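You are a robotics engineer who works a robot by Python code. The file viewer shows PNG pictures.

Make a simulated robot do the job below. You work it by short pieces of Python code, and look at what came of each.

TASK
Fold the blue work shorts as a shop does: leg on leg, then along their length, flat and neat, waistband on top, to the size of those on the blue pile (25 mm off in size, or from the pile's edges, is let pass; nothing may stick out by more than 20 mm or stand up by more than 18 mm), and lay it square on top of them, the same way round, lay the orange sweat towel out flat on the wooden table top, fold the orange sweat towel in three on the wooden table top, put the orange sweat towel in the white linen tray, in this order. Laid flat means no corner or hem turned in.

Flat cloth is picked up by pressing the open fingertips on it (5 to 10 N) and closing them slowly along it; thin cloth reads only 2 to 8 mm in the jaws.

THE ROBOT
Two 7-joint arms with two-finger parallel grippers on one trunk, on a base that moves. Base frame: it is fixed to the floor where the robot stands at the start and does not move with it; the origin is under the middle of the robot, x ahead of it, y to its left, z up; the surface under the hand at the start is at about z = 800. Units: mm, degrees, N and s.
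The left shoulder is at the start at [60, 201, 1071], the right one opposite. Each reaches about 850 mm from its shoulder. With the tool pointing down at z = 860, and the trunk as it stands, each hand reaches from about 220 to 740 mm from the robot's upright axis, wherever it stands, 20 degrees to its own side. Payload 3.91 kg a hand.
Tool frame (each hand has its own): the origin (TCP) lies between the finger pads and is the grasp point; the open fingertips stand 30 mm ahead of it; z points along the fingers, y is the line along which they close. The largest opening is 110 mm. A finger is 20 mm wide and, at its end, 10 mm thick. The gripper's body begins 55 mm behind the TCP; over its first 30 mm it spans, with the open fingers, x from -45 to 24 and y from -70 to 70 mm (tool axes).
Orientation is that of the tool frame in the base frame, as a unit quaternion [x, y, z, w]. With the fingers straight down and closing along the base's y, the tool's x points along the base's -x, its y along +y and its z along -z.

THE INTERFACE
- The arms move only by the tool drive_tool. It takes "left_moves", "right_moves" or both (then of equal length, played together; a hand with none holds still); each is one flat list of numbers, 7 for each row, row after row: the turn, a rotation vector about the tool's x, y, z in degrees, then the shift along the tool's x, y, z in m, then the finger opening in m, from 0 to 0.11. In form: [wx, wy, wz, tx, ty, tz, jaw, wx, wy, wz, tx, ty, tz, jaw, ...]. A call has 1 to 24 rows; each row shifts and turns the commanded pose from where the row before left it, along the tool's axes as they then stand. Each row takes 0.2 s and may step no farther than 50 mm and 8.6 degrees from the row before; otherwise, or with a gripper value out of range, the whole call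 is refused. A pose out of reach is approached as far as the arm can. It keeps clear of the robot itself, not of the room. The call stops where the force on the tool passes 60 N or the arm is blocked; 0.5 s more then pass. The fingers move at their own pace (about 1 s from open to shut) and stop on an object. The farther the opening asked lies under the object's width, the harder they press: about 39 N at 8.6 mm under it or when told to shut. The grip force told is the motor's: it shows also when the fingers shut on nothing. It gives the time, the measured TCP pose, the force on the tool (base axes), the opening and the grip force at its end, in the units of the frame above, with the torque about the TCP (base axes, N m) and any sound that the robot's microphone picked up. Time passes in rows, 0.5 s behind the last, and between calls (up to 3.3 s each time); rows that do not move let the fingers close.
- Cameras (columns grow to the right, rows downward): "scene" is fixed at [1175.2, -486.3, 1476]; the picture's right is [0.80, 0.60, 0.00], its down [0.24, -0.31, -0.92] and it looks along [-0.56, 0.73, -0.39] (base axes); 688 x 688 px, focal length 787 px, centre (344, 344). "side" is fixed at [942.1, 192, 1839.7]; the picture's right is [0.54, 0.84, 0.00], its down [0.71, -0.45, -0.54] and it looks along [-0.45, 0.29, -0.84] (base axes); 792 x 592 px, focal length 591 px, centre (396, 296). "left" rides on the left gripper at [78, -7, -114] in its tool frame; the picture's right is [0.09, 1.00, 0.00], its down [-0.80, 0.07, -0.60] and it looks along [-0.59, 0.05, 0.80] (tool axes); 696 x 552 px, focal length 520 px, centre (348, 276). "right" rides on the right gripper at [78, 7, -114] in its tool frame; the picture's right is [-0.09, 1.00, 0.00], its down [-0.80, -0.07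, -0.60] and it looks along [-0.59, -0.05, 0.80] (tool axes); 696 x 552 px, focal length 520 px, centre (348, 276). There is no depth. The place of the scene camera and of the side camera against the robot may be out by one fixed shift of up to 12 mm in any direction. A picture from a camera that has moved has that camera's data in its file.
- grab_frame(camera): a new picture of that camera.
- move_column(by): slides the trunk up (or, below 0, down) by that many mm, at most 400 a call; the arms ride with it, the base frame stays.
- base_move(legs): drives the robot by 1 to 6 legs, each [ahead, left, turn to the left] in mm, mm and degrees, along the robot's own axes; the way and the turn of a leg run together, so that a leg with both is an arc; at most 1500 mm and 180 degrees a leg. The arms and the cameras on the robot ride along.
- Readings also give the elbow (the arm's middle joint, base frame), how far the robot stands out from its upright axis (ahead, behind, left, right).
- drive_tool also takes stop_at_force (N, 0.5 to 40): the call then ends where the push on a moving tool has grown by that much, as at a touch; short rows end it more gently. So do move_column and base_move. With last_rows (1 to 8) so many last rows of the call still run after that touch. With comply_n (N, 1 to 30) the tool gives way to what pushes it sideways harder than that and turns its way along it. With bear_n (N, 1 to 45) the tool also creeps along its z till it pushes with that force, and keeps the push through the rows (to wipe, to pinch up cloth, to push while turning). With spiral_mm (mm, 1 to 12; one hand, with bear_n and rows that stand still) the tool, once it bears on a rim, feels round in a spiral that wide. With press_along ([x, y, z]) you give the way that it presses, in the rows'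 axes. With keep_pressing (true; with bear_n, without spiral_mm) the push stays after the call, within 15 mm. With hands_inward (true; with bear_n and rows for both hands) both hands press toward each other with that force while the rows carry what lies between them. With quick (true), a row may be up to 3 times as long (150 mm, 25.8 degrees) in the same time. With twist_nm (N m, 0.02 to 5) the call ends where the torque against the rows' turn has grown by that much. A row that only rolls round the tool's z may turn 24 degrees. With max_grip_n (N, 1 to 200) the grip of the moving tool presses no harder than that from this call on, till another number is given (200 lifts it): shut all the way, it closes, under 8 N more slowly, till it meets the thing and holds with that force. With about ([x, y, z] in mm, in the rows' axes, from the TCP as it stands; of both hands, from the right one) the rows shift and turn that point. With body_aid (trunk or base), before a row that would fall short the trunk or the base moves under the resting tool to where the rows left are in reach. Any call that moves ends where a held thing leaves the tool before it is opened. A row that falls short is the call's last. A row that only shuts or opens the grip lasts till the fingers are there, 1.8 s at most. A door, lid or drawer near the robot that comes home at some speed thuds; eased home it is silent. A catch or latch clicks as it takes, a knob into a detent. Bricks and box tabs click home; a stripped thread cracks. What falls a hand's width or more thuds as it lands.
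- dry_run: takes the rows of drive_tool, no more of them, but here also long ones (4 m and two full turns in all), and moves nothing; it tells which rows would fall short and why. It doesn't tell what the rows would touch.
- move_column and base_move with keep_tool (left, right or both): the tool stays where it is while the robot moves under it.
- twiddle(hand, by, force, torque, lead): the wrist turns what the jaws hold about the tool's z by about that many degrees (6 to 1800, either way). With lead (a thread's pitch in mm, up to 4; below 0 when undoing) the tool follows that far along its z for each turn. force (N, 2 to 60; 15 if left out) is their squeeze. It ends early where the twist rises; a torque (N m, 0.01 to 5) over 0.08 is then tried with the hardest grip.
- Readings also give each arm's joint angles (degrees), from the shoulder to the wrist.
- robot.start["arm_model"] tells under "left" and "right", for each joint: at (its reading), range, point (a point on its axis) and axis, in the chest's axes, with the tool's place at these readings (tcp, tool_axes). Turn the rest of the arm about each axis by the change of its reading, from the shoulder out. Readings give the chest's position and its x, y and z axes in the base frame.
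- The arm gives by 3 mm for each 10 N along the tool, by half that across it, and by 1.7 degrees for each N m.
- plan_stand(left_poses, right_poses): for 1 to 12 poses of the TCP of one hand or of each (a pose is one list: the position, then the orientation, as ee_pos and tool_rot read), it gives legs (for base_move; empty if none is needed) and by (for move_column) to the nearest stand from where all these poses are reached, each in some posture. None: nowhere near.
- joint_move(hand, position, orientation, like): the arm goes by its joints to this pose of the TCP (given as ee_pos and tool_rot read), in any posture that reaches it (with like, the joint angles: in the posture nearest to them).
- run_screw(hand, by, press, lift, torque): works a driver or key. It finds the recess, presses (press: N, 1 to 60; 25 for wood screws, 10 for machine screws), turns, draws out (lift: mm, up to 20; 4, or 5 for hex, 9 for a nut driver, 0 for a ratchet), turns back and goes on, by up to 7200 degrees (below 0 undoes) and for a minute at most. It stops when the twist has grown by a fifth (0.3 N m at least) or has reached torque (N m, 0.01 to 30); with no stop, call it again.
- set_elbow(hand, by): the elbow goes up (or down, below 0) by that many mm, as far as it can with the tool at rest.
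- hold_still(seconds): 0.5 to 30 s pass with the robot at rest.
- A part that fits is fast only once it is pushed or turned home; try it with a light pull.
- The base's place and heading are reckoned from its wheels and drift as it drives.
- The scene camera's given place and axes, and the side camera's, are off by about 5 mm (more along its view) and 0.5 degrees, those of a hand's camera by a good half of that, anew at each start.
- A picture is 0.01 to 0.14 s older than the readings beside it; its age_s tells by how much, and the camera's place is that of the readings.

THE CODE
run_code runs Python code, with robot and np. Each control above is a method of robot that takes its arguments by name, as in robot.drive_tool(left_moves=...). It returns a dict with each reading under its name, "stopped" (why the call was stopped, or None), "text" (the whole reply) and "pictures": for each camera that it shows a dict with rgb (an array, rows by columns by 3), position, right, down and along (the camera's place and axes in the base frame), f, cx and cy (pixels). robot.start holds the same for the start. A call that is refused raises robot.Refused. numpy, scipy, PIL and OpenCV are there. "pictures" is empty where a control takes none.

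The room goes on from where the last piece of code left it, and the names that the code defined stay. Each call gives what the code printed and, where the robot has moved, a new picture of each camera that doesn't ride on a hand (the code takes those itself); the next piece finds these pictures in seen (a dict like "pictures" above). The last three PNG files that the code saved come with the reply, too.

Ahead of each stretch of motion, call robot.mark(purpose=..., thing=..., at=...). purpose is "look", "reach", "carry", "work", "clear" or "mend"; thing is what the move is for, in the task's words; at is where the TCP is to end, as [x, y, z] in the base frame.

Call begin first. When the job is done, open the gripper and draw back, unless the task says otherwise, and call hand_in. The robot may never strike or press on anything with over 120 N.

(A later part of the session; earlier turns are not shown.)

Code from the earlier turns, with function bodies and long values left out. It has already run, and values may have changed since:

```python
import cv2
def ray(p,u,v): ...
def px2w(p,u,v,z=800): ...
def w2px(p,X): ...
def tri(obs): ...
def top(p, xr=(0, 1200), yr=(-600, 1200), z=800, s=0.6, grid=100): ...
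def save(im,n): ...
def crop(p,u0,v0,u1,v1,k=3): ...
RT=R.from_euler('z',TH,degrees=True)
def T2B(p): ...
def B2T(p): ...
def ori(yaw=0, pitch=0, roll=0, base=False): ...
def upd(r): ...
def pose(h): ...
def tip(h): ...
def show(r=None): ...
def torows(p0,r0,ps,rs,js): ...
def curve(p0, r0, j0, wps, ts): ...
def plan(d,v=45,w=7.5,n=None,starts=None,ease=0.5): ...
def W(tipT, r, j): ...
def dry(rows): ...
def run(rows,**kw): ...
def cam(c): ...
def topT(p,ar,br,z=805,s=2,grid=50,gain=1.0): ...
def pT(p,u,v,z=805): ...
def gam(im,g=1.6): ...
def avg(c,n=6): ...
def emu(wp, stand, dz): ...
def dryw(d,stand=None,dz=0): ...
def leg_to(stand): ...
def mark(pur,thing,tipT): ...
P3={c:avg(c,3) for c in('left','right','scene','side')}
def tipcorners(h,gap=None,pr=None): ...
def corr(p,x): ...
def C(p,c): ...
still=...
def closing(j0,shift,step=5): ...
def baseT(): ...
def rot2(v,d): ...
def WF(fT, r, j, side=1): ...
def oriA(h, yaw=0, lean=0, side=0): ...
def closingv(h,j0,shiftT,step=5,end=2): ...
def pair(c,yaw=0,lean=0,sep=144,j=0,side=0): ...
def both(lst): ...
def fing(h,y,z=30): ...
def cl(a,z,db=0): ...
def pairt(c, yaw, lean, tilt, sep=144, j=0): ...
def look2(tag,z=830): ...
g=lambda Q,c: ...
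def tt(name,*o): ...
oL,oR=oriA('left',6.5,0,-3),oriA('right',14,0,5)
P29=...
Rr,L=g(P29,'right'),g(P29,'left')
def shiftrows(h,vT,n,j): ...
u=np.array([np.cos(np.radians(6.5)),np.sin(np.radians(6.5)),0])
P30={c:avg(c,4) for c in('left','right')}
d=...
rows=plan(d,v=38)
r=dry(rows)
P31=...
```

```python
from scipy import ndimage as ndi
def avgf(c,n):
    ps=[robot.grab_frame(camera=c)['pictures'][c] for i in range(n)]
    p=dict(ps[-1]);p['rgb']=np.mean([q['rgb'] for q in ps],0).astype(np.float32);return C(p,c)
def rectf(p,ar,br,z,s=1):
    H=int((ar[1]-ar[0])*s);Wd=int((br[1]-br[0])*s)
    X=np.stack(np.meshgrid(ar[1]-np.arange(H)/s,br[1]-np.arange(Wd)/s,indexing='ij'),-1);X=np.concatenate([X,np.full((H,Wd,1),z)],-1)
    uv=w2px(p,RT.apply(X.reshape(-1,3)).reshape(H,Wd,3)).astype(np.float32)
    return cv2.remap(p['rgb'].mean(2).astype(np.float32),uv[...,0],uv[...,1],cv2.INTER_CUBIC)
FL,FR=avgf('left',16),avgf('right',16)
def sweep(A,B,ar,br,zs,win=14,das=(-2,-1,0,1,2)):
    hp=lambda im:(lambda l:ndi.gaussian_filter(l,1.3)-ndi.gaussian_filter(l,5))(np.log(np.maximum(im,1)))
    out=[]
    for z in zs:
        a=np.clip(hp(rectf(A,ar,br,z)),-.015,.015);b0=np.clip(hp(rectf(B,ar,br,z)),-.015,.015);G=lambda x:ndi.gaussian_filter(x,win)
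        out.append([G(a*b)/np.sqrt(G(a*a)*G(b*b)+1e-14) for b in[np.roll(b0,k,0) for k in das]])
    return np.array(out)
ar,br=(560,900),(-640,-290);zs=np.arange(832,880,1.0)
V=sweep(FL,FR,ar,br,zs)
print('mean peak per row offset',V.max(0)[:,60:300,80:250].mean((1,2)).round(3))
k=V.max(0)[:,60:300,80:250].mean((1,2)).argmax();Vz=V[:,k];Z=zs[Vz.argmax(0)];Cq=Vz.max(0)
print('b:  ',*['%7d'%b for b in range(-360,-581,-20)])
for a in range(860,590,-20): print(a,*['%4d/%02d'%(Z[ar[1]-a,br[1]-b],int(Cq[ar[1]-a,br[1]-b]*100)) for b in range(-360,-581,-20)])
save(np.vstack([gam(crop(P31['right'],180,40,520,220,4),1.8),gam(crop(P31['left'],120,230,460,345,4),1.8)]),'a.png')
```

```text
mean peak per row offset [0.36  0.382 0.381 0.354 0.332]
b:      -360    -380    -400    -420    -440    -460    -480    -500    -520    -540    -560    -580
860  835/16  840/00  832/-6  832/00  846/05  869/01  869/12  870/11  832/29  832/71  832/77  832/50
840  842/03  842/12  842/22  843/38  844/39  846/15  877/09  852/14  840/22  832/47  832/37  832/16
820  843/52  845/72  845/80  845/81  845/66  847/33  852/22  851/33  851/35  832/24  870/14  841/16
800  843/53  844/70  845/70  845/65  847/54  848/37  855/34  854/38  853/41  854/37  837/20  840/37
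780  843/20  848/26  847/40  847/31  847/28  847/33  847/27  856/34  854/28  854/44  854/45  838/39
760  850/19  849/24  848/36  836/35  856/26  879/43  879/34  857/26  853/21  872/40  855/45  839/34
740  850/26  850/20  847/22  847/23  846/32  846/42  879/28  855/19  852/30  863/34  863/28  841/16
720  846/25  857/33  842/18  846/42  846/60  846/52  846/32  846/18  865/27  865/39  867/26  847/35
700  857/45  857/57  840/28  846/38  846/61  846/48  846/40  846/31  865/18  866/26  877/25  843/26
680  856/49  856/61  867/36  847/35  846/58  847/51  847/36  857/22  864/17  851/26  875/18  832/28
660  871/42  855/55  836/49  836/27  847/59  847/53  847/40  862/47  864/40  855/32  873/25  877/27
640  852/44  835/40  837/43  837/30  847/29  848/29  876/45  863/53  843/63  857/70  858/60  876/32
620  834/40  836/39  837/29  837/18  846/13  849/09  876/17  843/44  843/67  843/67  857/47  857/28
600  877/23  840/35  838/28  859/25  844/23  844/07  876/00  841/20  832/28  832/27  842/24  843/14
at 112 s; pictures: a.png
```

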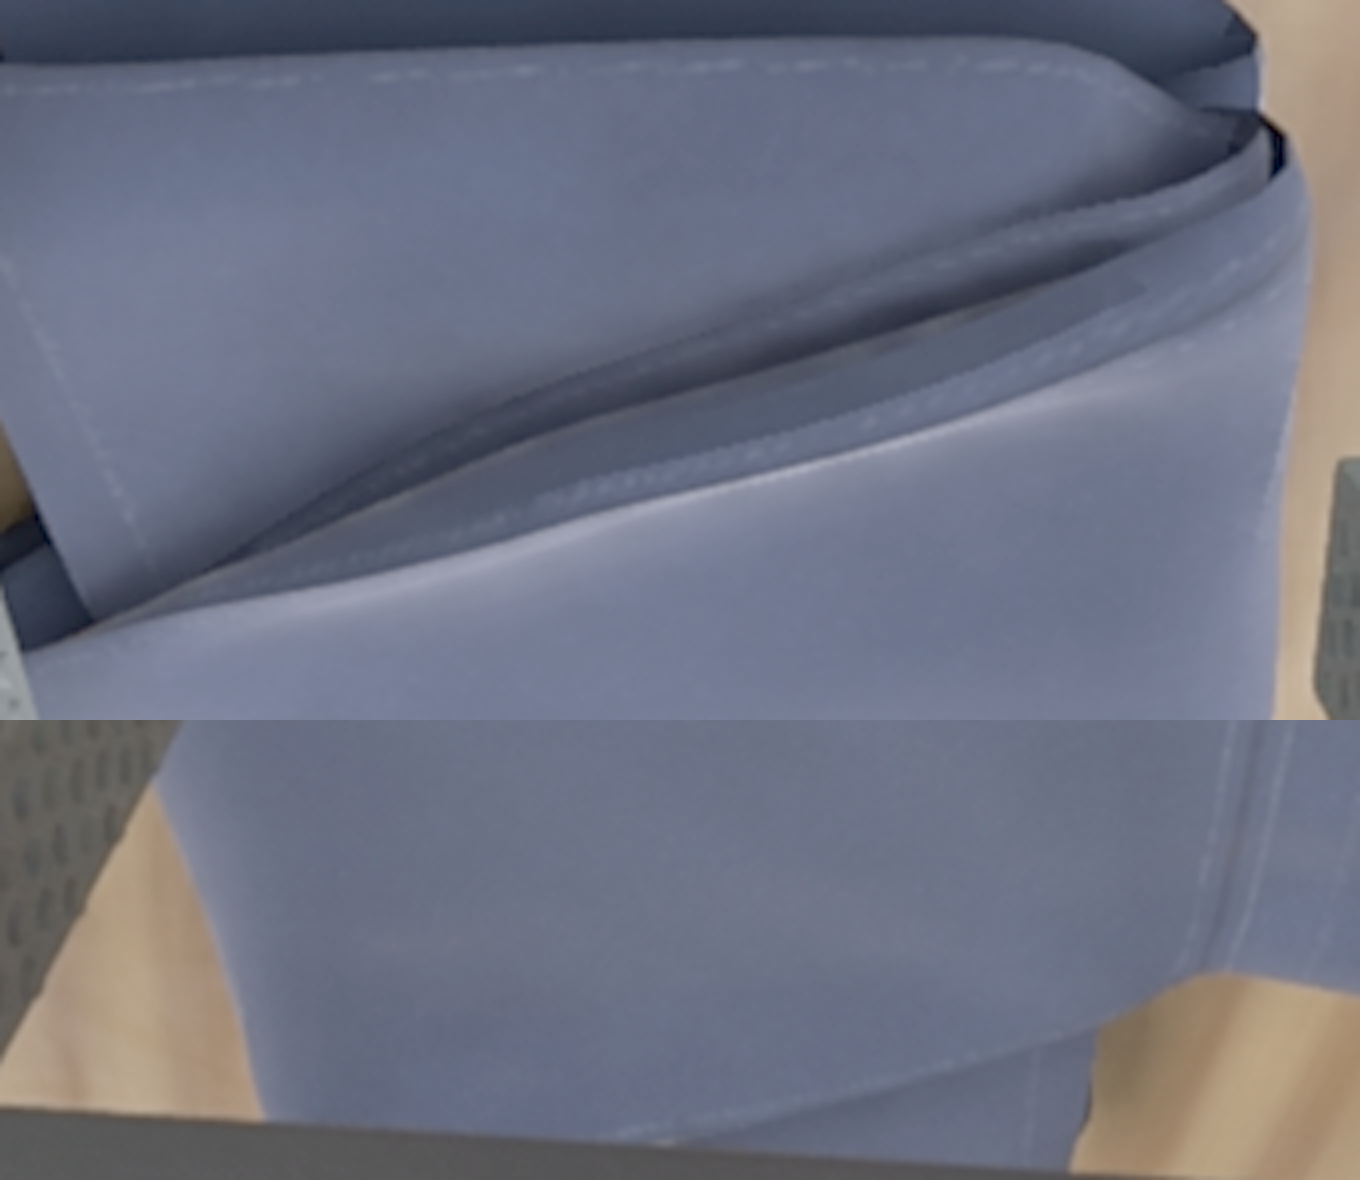

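```python
mark('work','blue work shorts',[718,-565,846])
o=oriA('right',23,0,0);nrm=np.array([*rot2([0,-1],23),0]);alg=np.array([*rot2([1,0],23),0])
c0=np.array([716,-558,0.])
rows=plan({'right':[W(c0-nrm*2+[0,0,915],oriA('right',20,0,3),60),W(c0-nrm*7+[0,0,872],o,52)]},v=32);r=dry(rows)
if 'every row' in r['text']:
    run(rows)
    run(plan({'right':[W(c0+nrm*5+[0,0,849],o,52)]},v=7))
    r=upd(robot.drive_tool(right_moves=still(.052,5),bear_n=12));show()
    P32={c:avg(c,3) for c in('left','right')}
    save(np.hstack([gam(P32['left']['rgb'],1.6),gam(P32['right']['rgb'],1.6)]),'l.png')
```

```text
7 rows: every row is in reach
left tipT [ 715.2 -253.5 1038.7] F [-0.  -0.1 -0.2] gap 100.1 grip 0.0 q [10.2, 29.9, 30.3, 98.2, -28.1, 61.0, -56.6]
right tipT [ 717.8 -563.1  841.8] F [-0.6  0.2  8.9] gap 51.7 grip 0.1 q [0.5, 46.8, 0.0, 108.2, -41.6, 31.8, -71.9]
baseT [ 264.9 -416. ] 4.9 chest z 1126.8 stopped None t 116.9
at 117 s; pictures: scene, side, l.png
```

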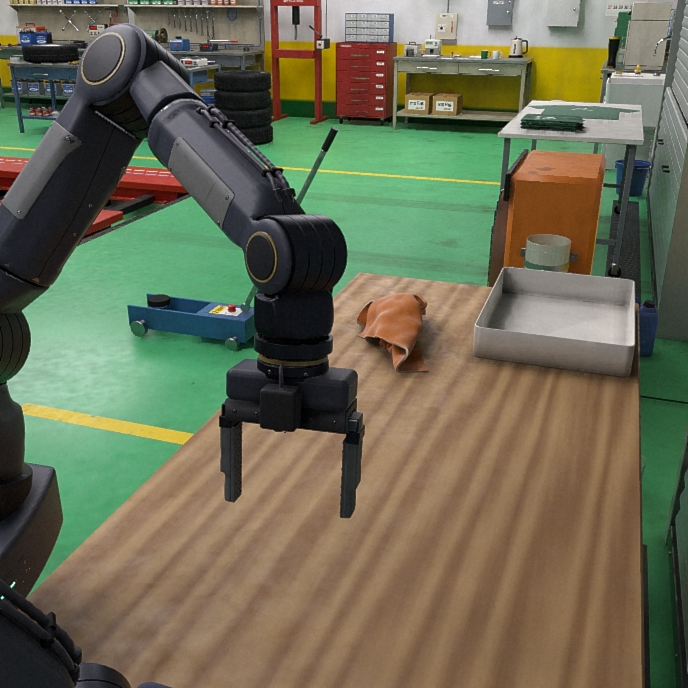

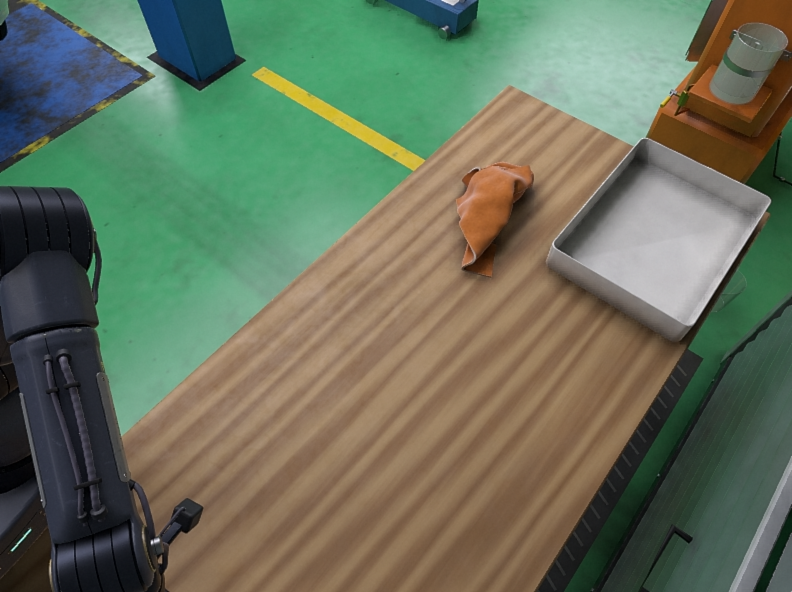

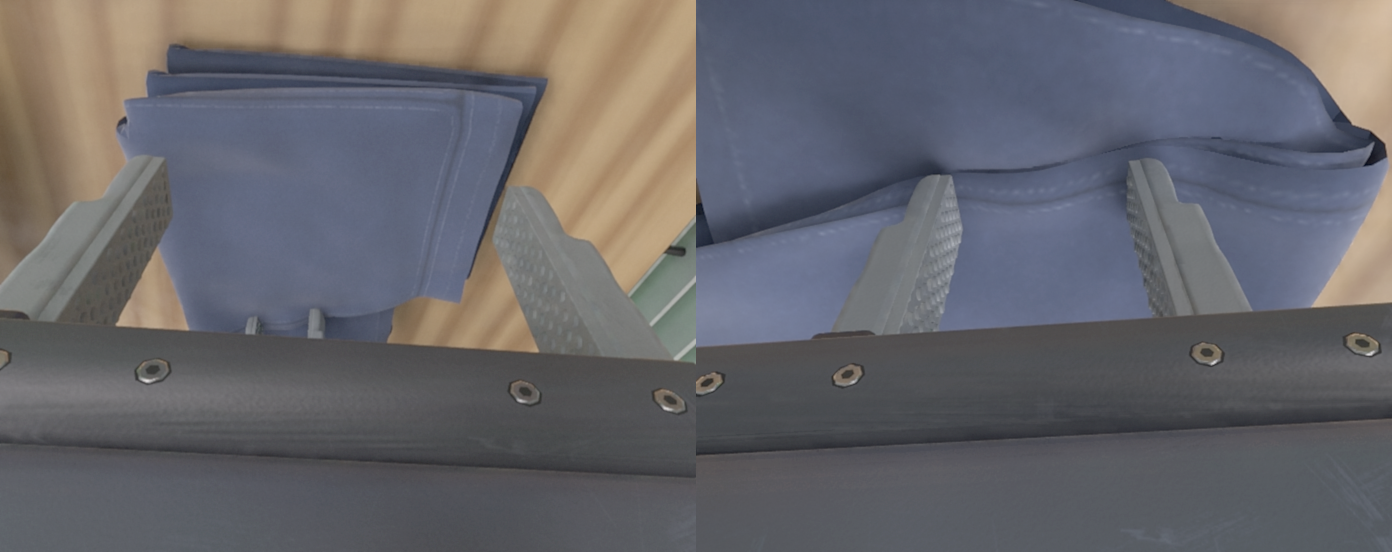

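```python
r=upd(robot.drive_tool(right_moves=shiftrows('right',nrm*8,3,.052),bear_n=8))
run(plan({'right':[W(c0+nrm*14+[0,0,875],o,52),W(c0+nrm*25+[0,0,905],o,70)]},v=20));show()
FL2,FR2=avgf('left',12),avgf('right',12)
def u8(p): q=dict(p);q['rgb']=np.clip(p['rgb'],0,255).astype(np.uint8);return q
save(np.hstack([gam(u8(FL2)['rgb'],1.6),gam(u8(FR2)['rgb'],1.6)]),'l.png')
save(np.vstack([np.hstack([topT(u8(F),(600,880),(-640,-480),z=z,s=2.5,gain=1.7,grid=20) for F in(FL2,FR2)]) for z in (850,)]),'c.png')
```

```text
left tipT [ 715.4 -253.7 1038.8] F [ 0.   0.  -0.2] gap 100.1 grip 0.1 q [10.2, 29.9, 30.4, 98.2, -28.1, 61.0, -56.7]
right tipT [ 726.1 -583.7  903.4] F [-0.2 -0.5  0.2] gap 70.0 grip 0.1 q [4.1, 37.1, 4.7, 107.9, -36.7, 40.6, -78.9]
baseT [ 264.9 -416. ] 4.9 chest z 1126.6 stopped None t 119.2
at 119 s; pictures: scene, side, l.png, c.png
```

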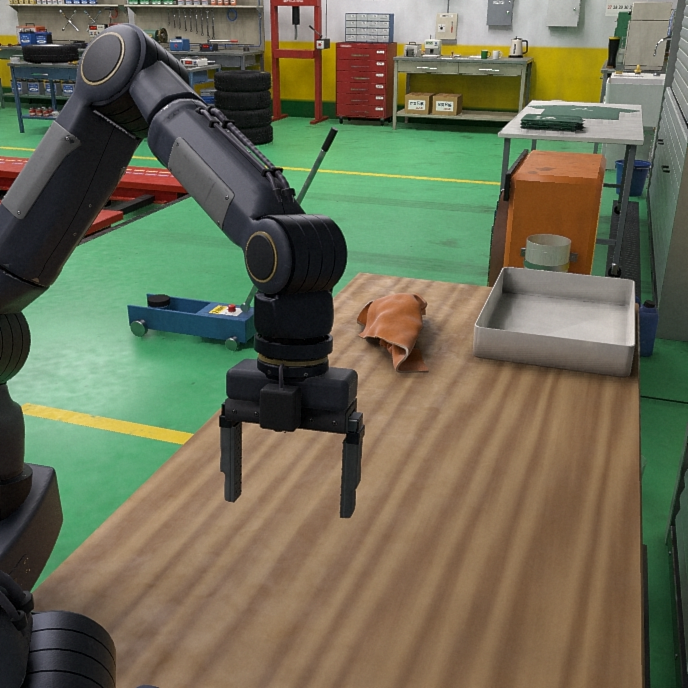

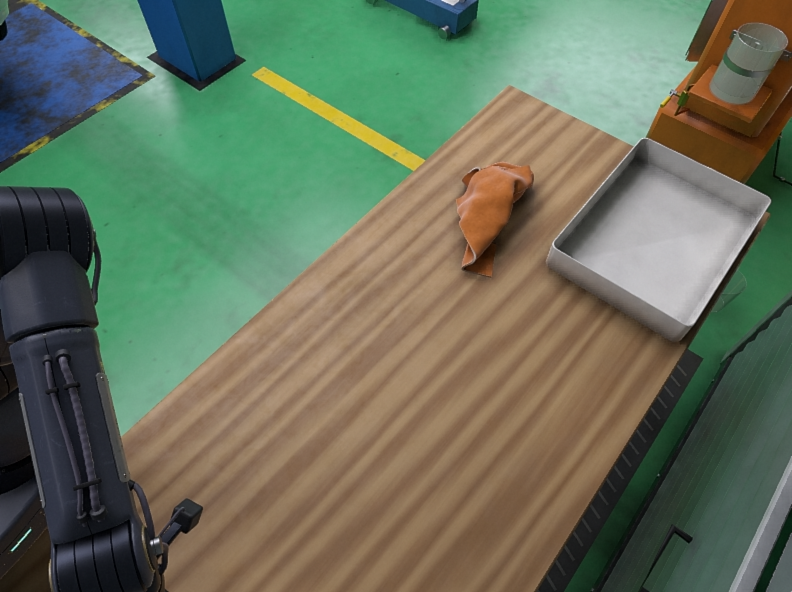

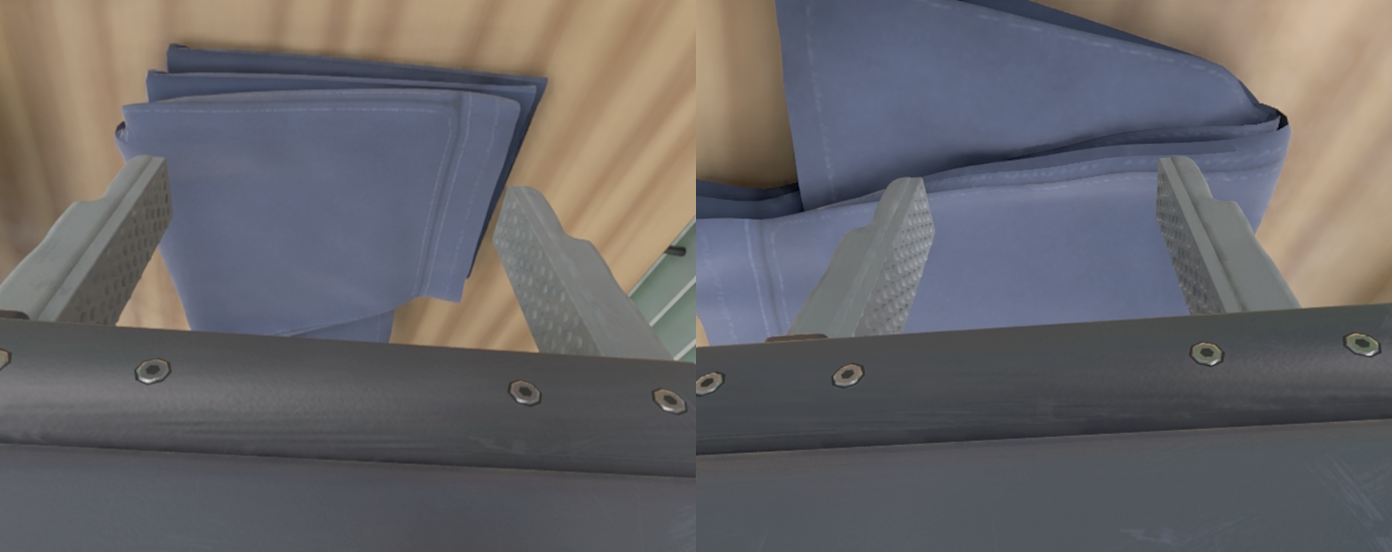

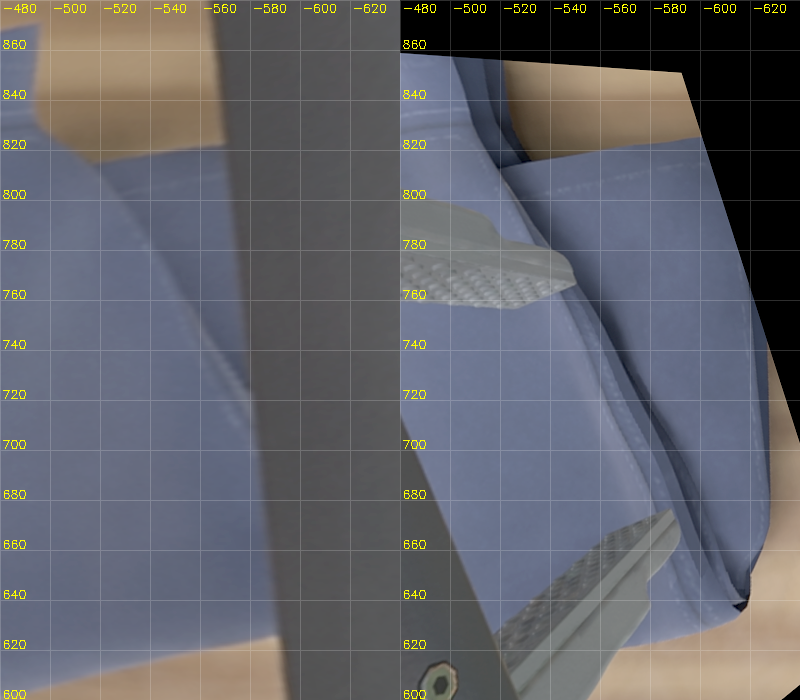

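```python
mark('work','blue work shorts',[588,-384,841])
oL,oR=oriA('left',8,-8,-4),oriA('right',9,-8,5)
d={'left':[W([600,-345,935],oriA('left',8,-6,-6),20),W([560,-385,880],oL,4),W([558,-387,836],oL,4)],
   'right':[W([630,-540,915],oriA('right',14,-5,4),20),W([581,-510,880],oR,4),W([578,-510,836],oR,4)]}
rows=plan(d,v=30);r=dry(rows)
if 'every row' in r['text']:
    run(rows);show()
    P33={c:avg(c,3) for c in('left','right')}
    save(np.hstack([gam(P33['left']['rgb'],1.6),gam(P33['right']['rgb'],1.6)]),'l.png')
    save(np.hstack([topT(g(P33,c),(520,700),(-600,-300),z=843,s=2.5,gain=1.6,grid=20) for c in('left','right')]),'c.png')
```

```text
12 rows: every row is in reach
left tipT [ 557.  -387.2  836.6] F [ 0.  -0.2 -0.1] gap 5.5 grip 0.1 q [-19.3, 55.7, 11.7, 120.1, -47.2, 27.2, -11.9]
right tipT [ 577.8 -509.5  835. ] F [-0.3 -0.2  0. ] gap 4.4 grip 0.1 q [-9.5, 46.2, -2.4, 127.4, -36.9, 20.7, -48.5]
baseT [ 264.9 -416. ] 4.9 chest z 1126.7 stopped None t 122.9
at 123 s; pictures: scene, side, l.png, c.png
```

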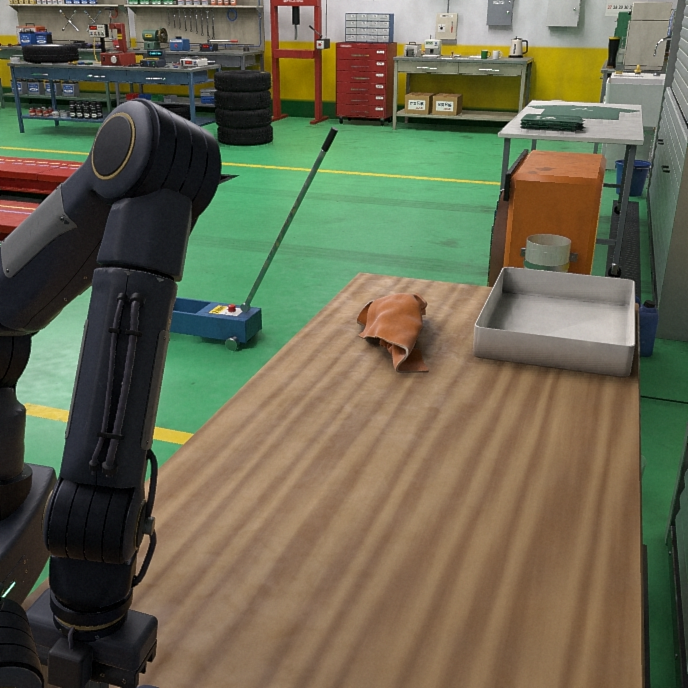

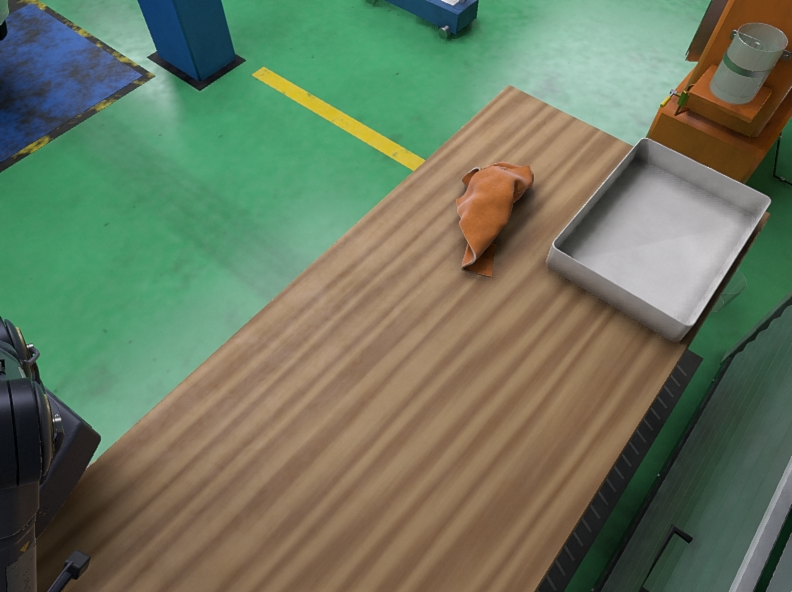

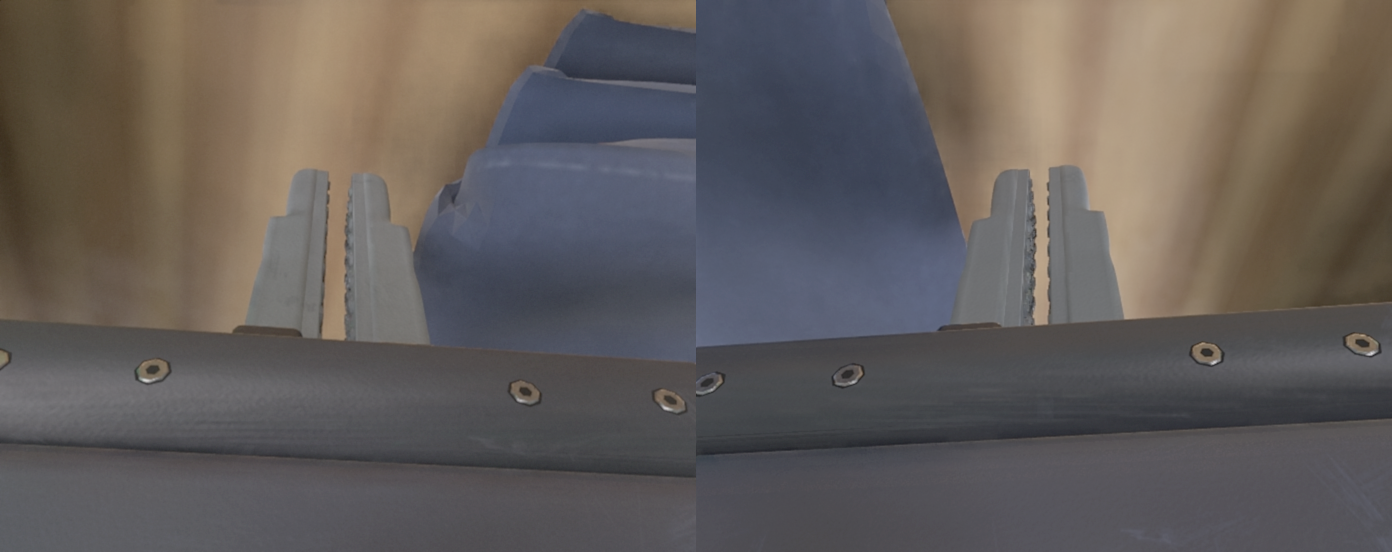

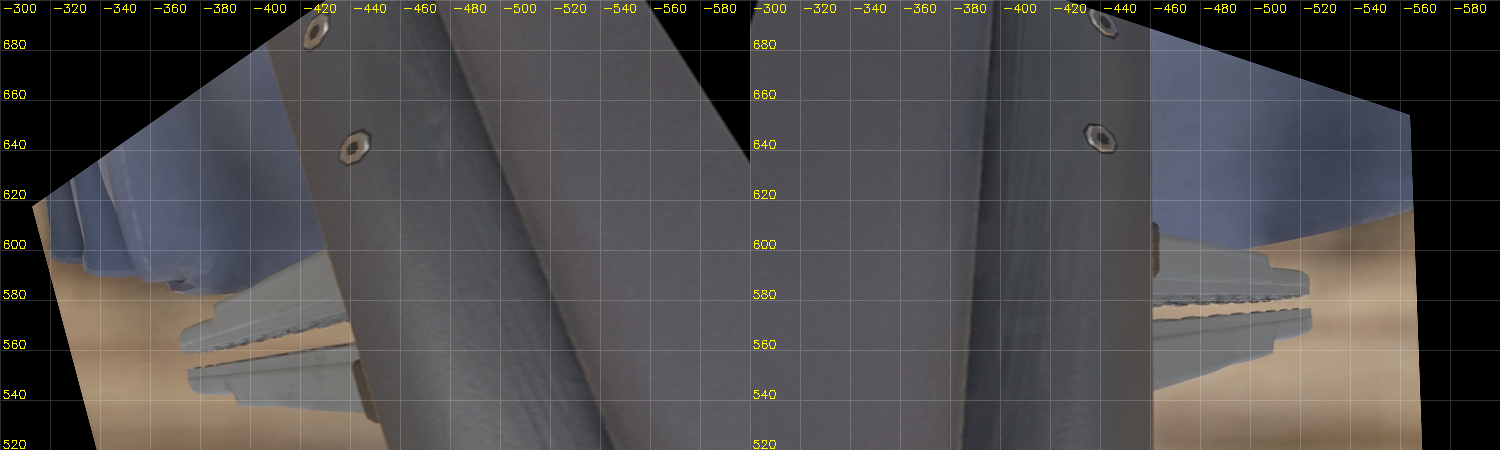

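```python
d={'left':[W([570,-385.5,835],oL,4),W([588,-383,840],oL,4)],'right':[W([589,-508.5,835],oR,4),W([603,-507,839],oR,4)]}
run(plan(d,v=6,ease=0.3));show()
P34={c:avg(c,3) for c in('left','right')}
mark('clear','blue work shorts',[700,-640,1000])
d={'left':[W([572,-385,848],oL,4),W([585,-360,930],oriA('left',7,-6,-6),30),W([715,-255,1060],oriA('left',6.5,0,-8),100)],
   'right':[W([588,-509,848],oR,4),W([605,-535,925],oriA('right',8,-6,7),30),W([720,-640,1020],oriA('right',6.5,0,14),100)]}
rows=plan(d,v=38);r=dry(rows)
if 'every row' in r['text']:
    run(rows);show()
    FL3,FR3=avgf('left',16),avgf('right',16)
    save(np.hstack([gam(P34['left']['rgb'],1.6),gam(P34['right']['rgb'],1.6)]),'l.png')
    save(np.vstack([gam(crop(u8(F),0,0,696,345,2),1.6) for F in(FL3,FR3)]),'a.png')
    save(np.hstack([topT(u8(F),(540,940),(-680,-250),z=843,s=2,gain=1.6) for F in(FL3,FR3)]),'c.png')
```

```text
left tipT [ 587.3 -383.   840.4] F [-0.7 -0.5  0.1] gap 5.3 grip 0.1 q [-15.3, 56.1, 14.1, 114.7, -45.0, 32.8, -17.8]
right tipT [ 603.4 -507.3  839.2] F [-0.8  0.2  0.2] gap 4.2 grip 0.0 q [-7.3, 46.3, 0.1, 122.6, -35.3, 25.7, -51.1]
baseT [ 264.9 -416. ] 4.9 chest z 1126.7 stopped None t 124.5
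9 rows: every row is in reach
left tipT [ 715.  -253.8 1059.7] F [ 0.  -0.2 -0.4] gap 99.7 grip 0.1 q [8.0, 28.6, 30.3, 96.0, -28.2, 65.6, -55.1]
right tipT [ 721.  -640.  1019.8] F [-0.7  0.1 -0.3] gap 100.3 grip 0.1 q [20.4, 20.5, 12.2, 101.1, -12.0, 59.0, -94.4]
baseT [ 264.9 -416. ] 4.9 chest z 1126.6 stopped None t 126.8
at 127 s; pictures: scene, side, l.png, a.png, c.png
```

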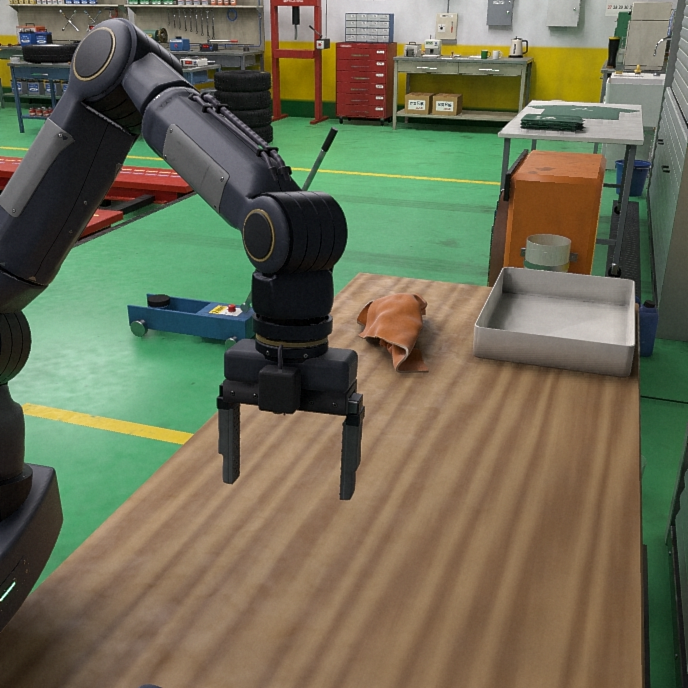

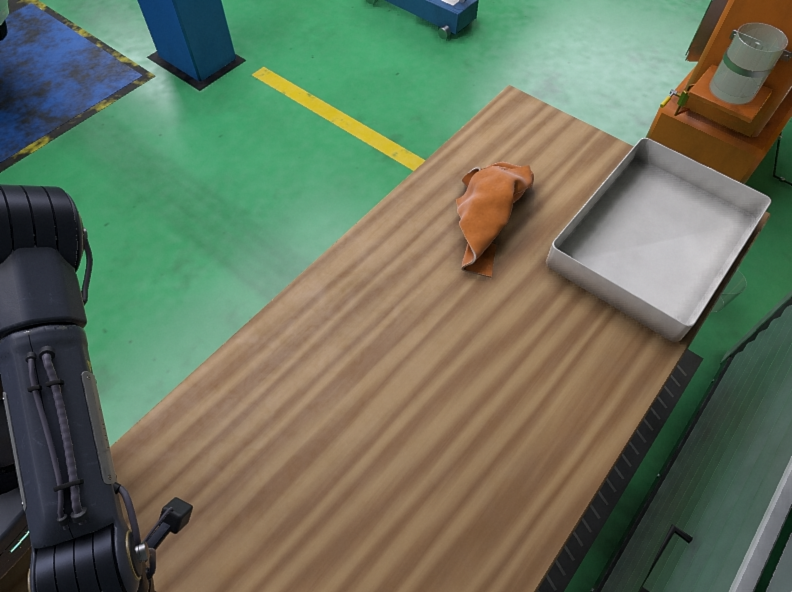

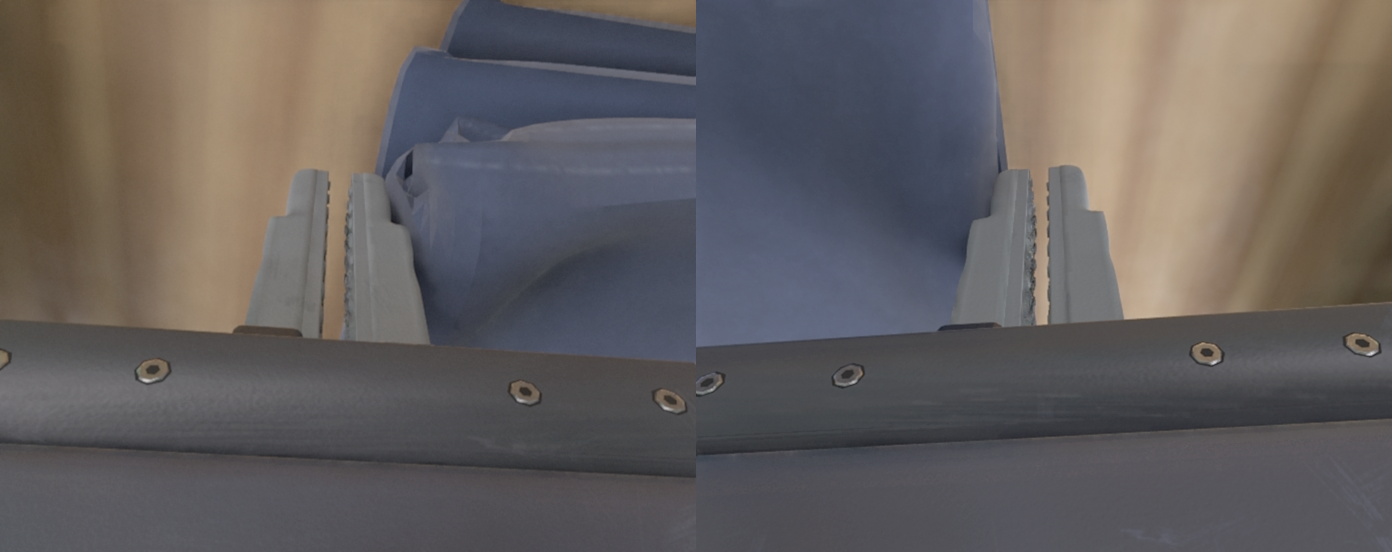

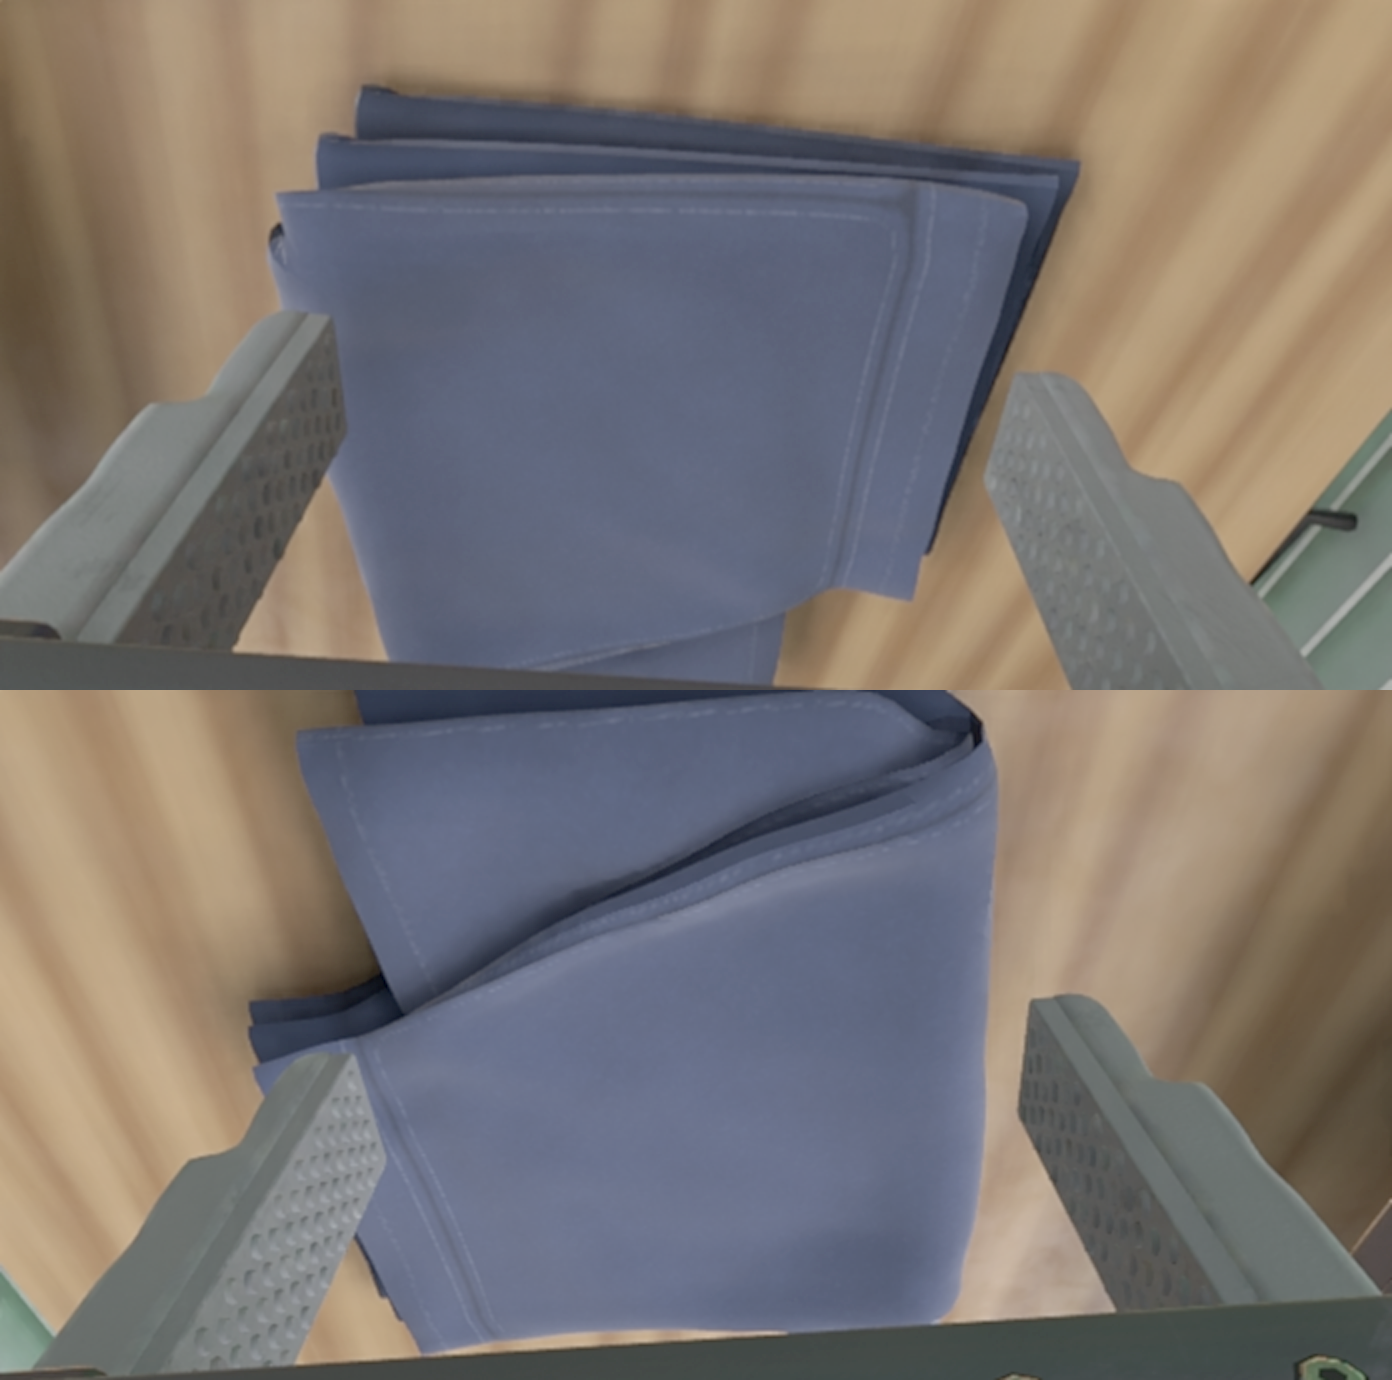

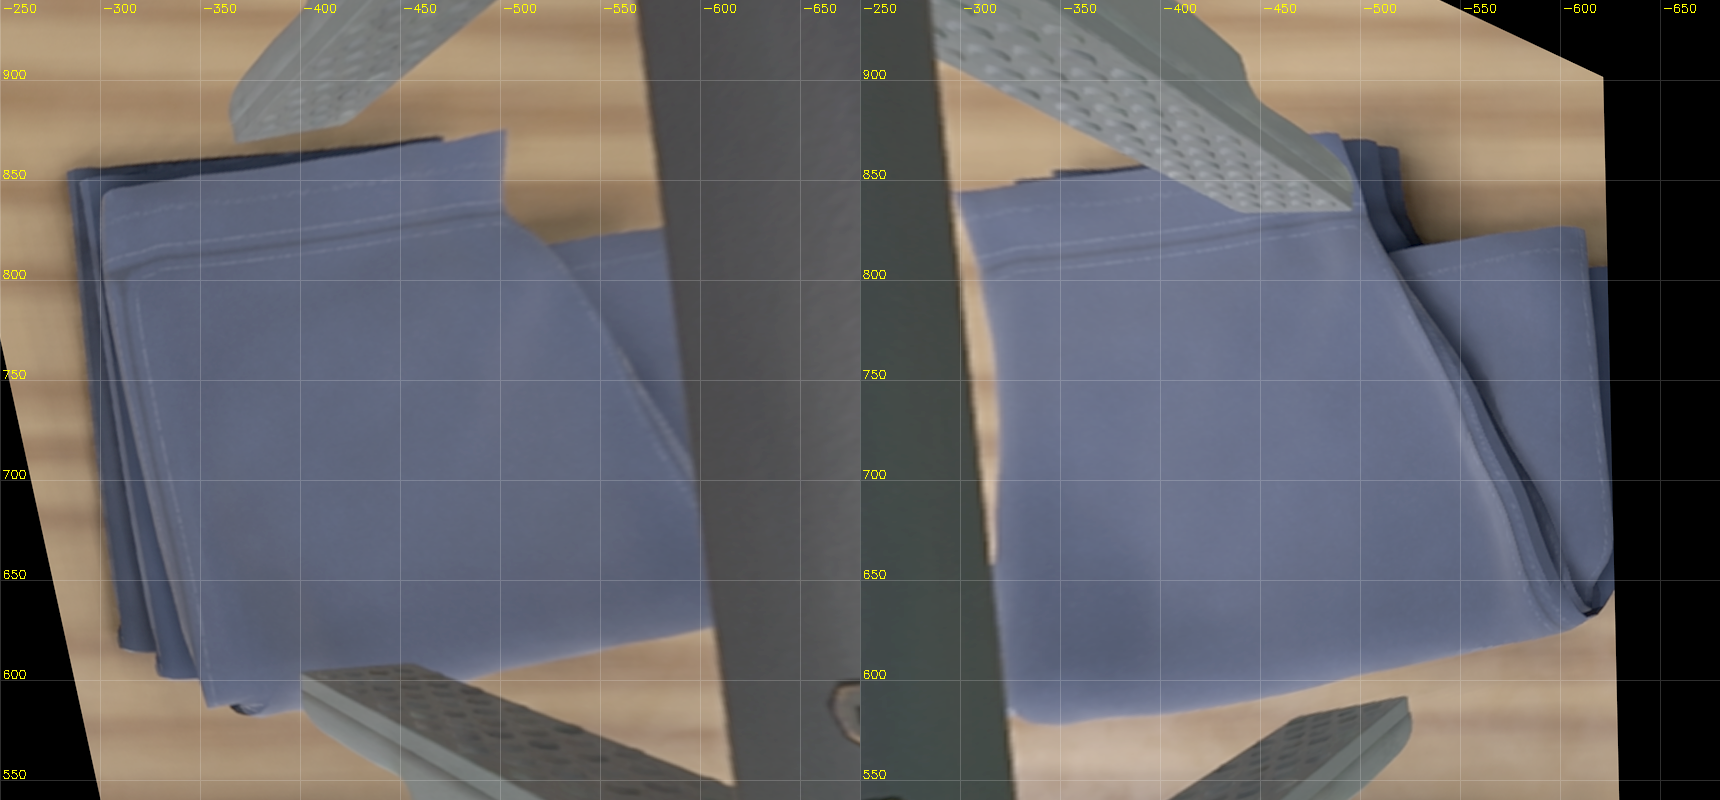

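```python
V=sweep(FL3,FR3,ar,br,zs,win=10)
k=V.max(0)[:,60:300,80:250].mean((1,2)).argmax();print(k);Vz=V[:,1:4].max(1);Z=zs[Vz.argmax(0)];Cq=Vz.max(0)
print('b:  ',*['%7d'%b for b in range(-320,-581,-20)])
for a in range(860,590,-20): print(a,*['%4d/%02d'%(Z[ar[1]-a,br[1]-b],int(Cq[ar[1]-a,br[1]-b]*100)) for b in range(-320,-581,-20)])
def hpimg(F,z,ar,br,s=2):
    l=np.log(np.maximum(rectf(F,ar,br,z,s),1));h=ndi.gaussian_filter(l,2)-ndi.gaussian_filter(l,16)
    return np.clip(128+h*3500,0,255).astype(np.uint8)
save(np.hstack([hpimg(F,850,(570,890),(-630,-290),2.4) for F in(FL3,FR3)]),'a.png')
tt('waist corner R',(FL3,456.5,300.5),(FR3,127,188.5))
tt('waist corner L',(FL3,513,102),(FR3,211,331))
```

```text
0
b:      -320    -340    -360    -380    -400    -420    -440    -460    -480    -500    -520    -540    -560    -580
860  854/29  832/49  832/55  879/43  879/23  846/12  867/17  879/17  879/33  833/36  832/61  832/83  835/83  832/58
840  832/-2  832/32  832/62  842/70  832/53  842/48  845/26  839/44  834/43  851/18  834/24  832/36  847/23  836/16
820  845/45  843/76  843/89  842/94  842/94  842/89  843/67  832/58  845/52  875/46  832/21  863/39  858/23  837/30
800  841/40  844/77  844/88  844/86  844/77  844/69  847/58  848/52  876/28  859/41  852/55  853/61  853/48  838/52
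780  847/29  846/45  846/43  845/43  848/50  848/41  848/44  848/44  860/42  859/52  855/49  854/71  853/68  836/54
760  851/29  847/41  850/33  849/51  848/52  848/47  860/31  847/36  848/37  878/29  855/45  855/59  852/72  851/42
740  872/31  851/52  851/63  849/49  847/57  847/52  847/40  847/48  859/26  854/24  847/39  855/51  839/49  839/39
720  864/25  869/51  851/55  849/55  847/43  847/63  847/72  847/57  847/39  847/39  846/48  856/32  855/42  841/32
700  832/29  867/42  846/29  844/21  847/45  847/52  847/67  847/55  847/30  847/57  846/47  874/20  856/40  854/26
680  832/48  857/44  857/55  849/37  847/55  847/63  847/65  847/60  847/47  847/54  873/32  847/24  856/49  875/36
660  845/46  856/49  857/49  836/29  841/28  847/54  847/75  847/64  848/49  848/41  848/41  848/52  855/54  855/53
640  846/51  854/35  879/48  863/50  843/42  840/48  849/55  877/56  850/62  852/70  862/69  862/72  852/74  854/55
620  832/30  856/44  879/54  847/63  842/52  841/26  879/04  873/16  848/47  836/73  832/77  832/74  835/57  835/36
600  864/17  865/18  865/32  851/45  833/24  865/35  846/22  846/15  879/23  834/38  832/59  832/33  843/31  832/62
waist corner R [ 870.7 -494.6  850.5] [[-1.7, -0.8], [-2.4, 0.7]]
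waist corner L [ 842.7 -301.   844.2] [[-0.1, -0.1], [-0.1, -0.0]]
at 127 s; pictures: a.png
```

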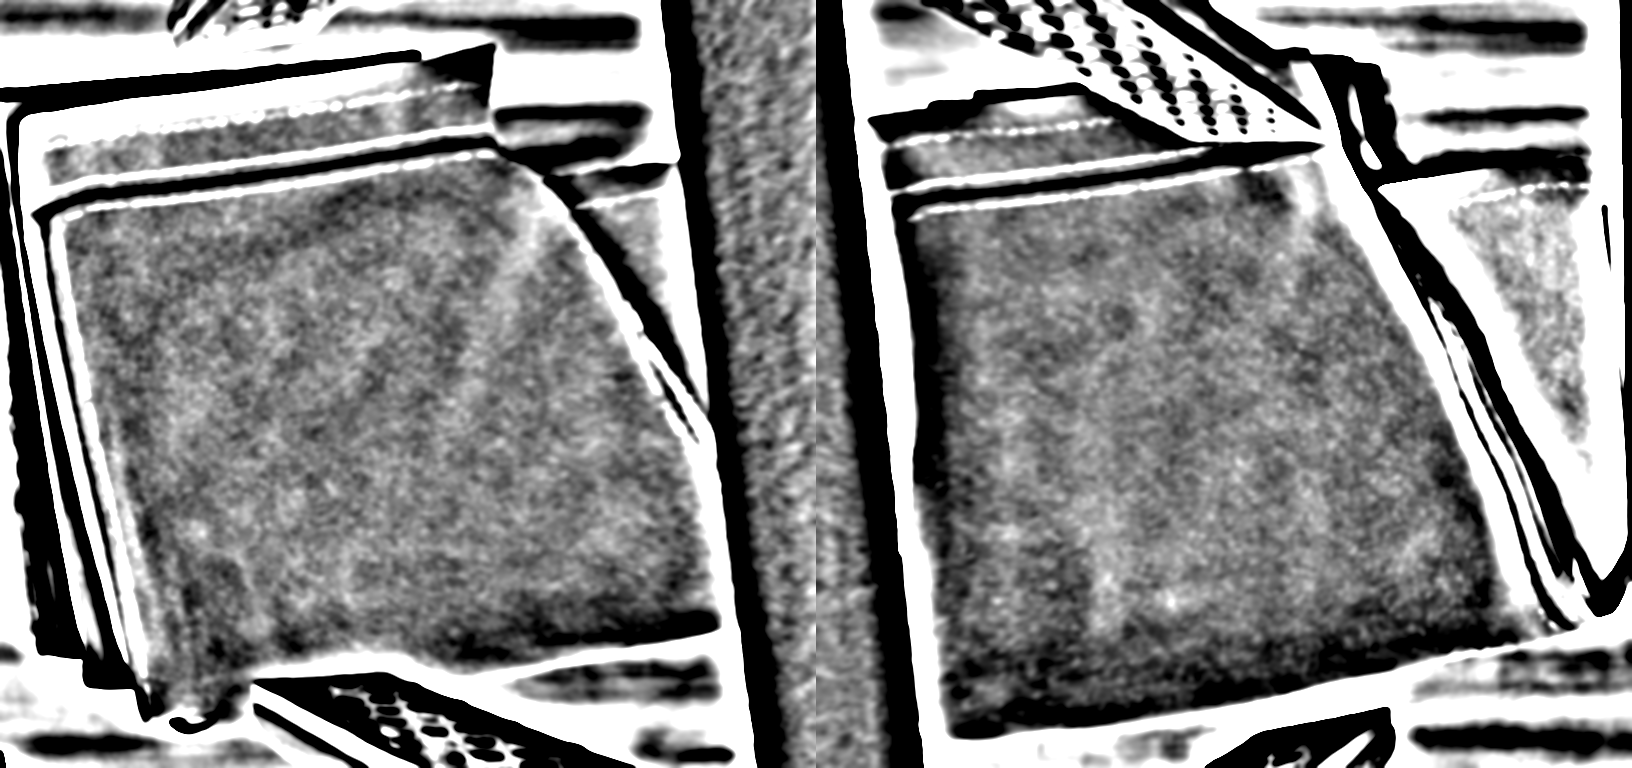

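```python
FS,FD=avgf('scene',16),avgf('side',16)
def crop8(F,u0,v0,u1,v1,k): return np.clip(cv2.resize(F['rgb'][v0:v1,u0:u1],None,fx=k,fy=k,interpolation=cv2.INTER_LANCZOS4),0,255).astype(np.uint8)
save(np.hstack([gam(crop8(FS,345,280,440,385,9),1.3),gam(crop8(FD,445,155,550,290,7),1.3)]),'a.png')
save(gam(crop(P3['left'],70,0,460,140,4),1.2),'b.png')
save(topT(u8(FD),(330,1080),(350,1180),z=805,s=1.3,gain=1.2),'c.png')
```

```text
at 127 s; pictures: a.png, b.png, c.png
```

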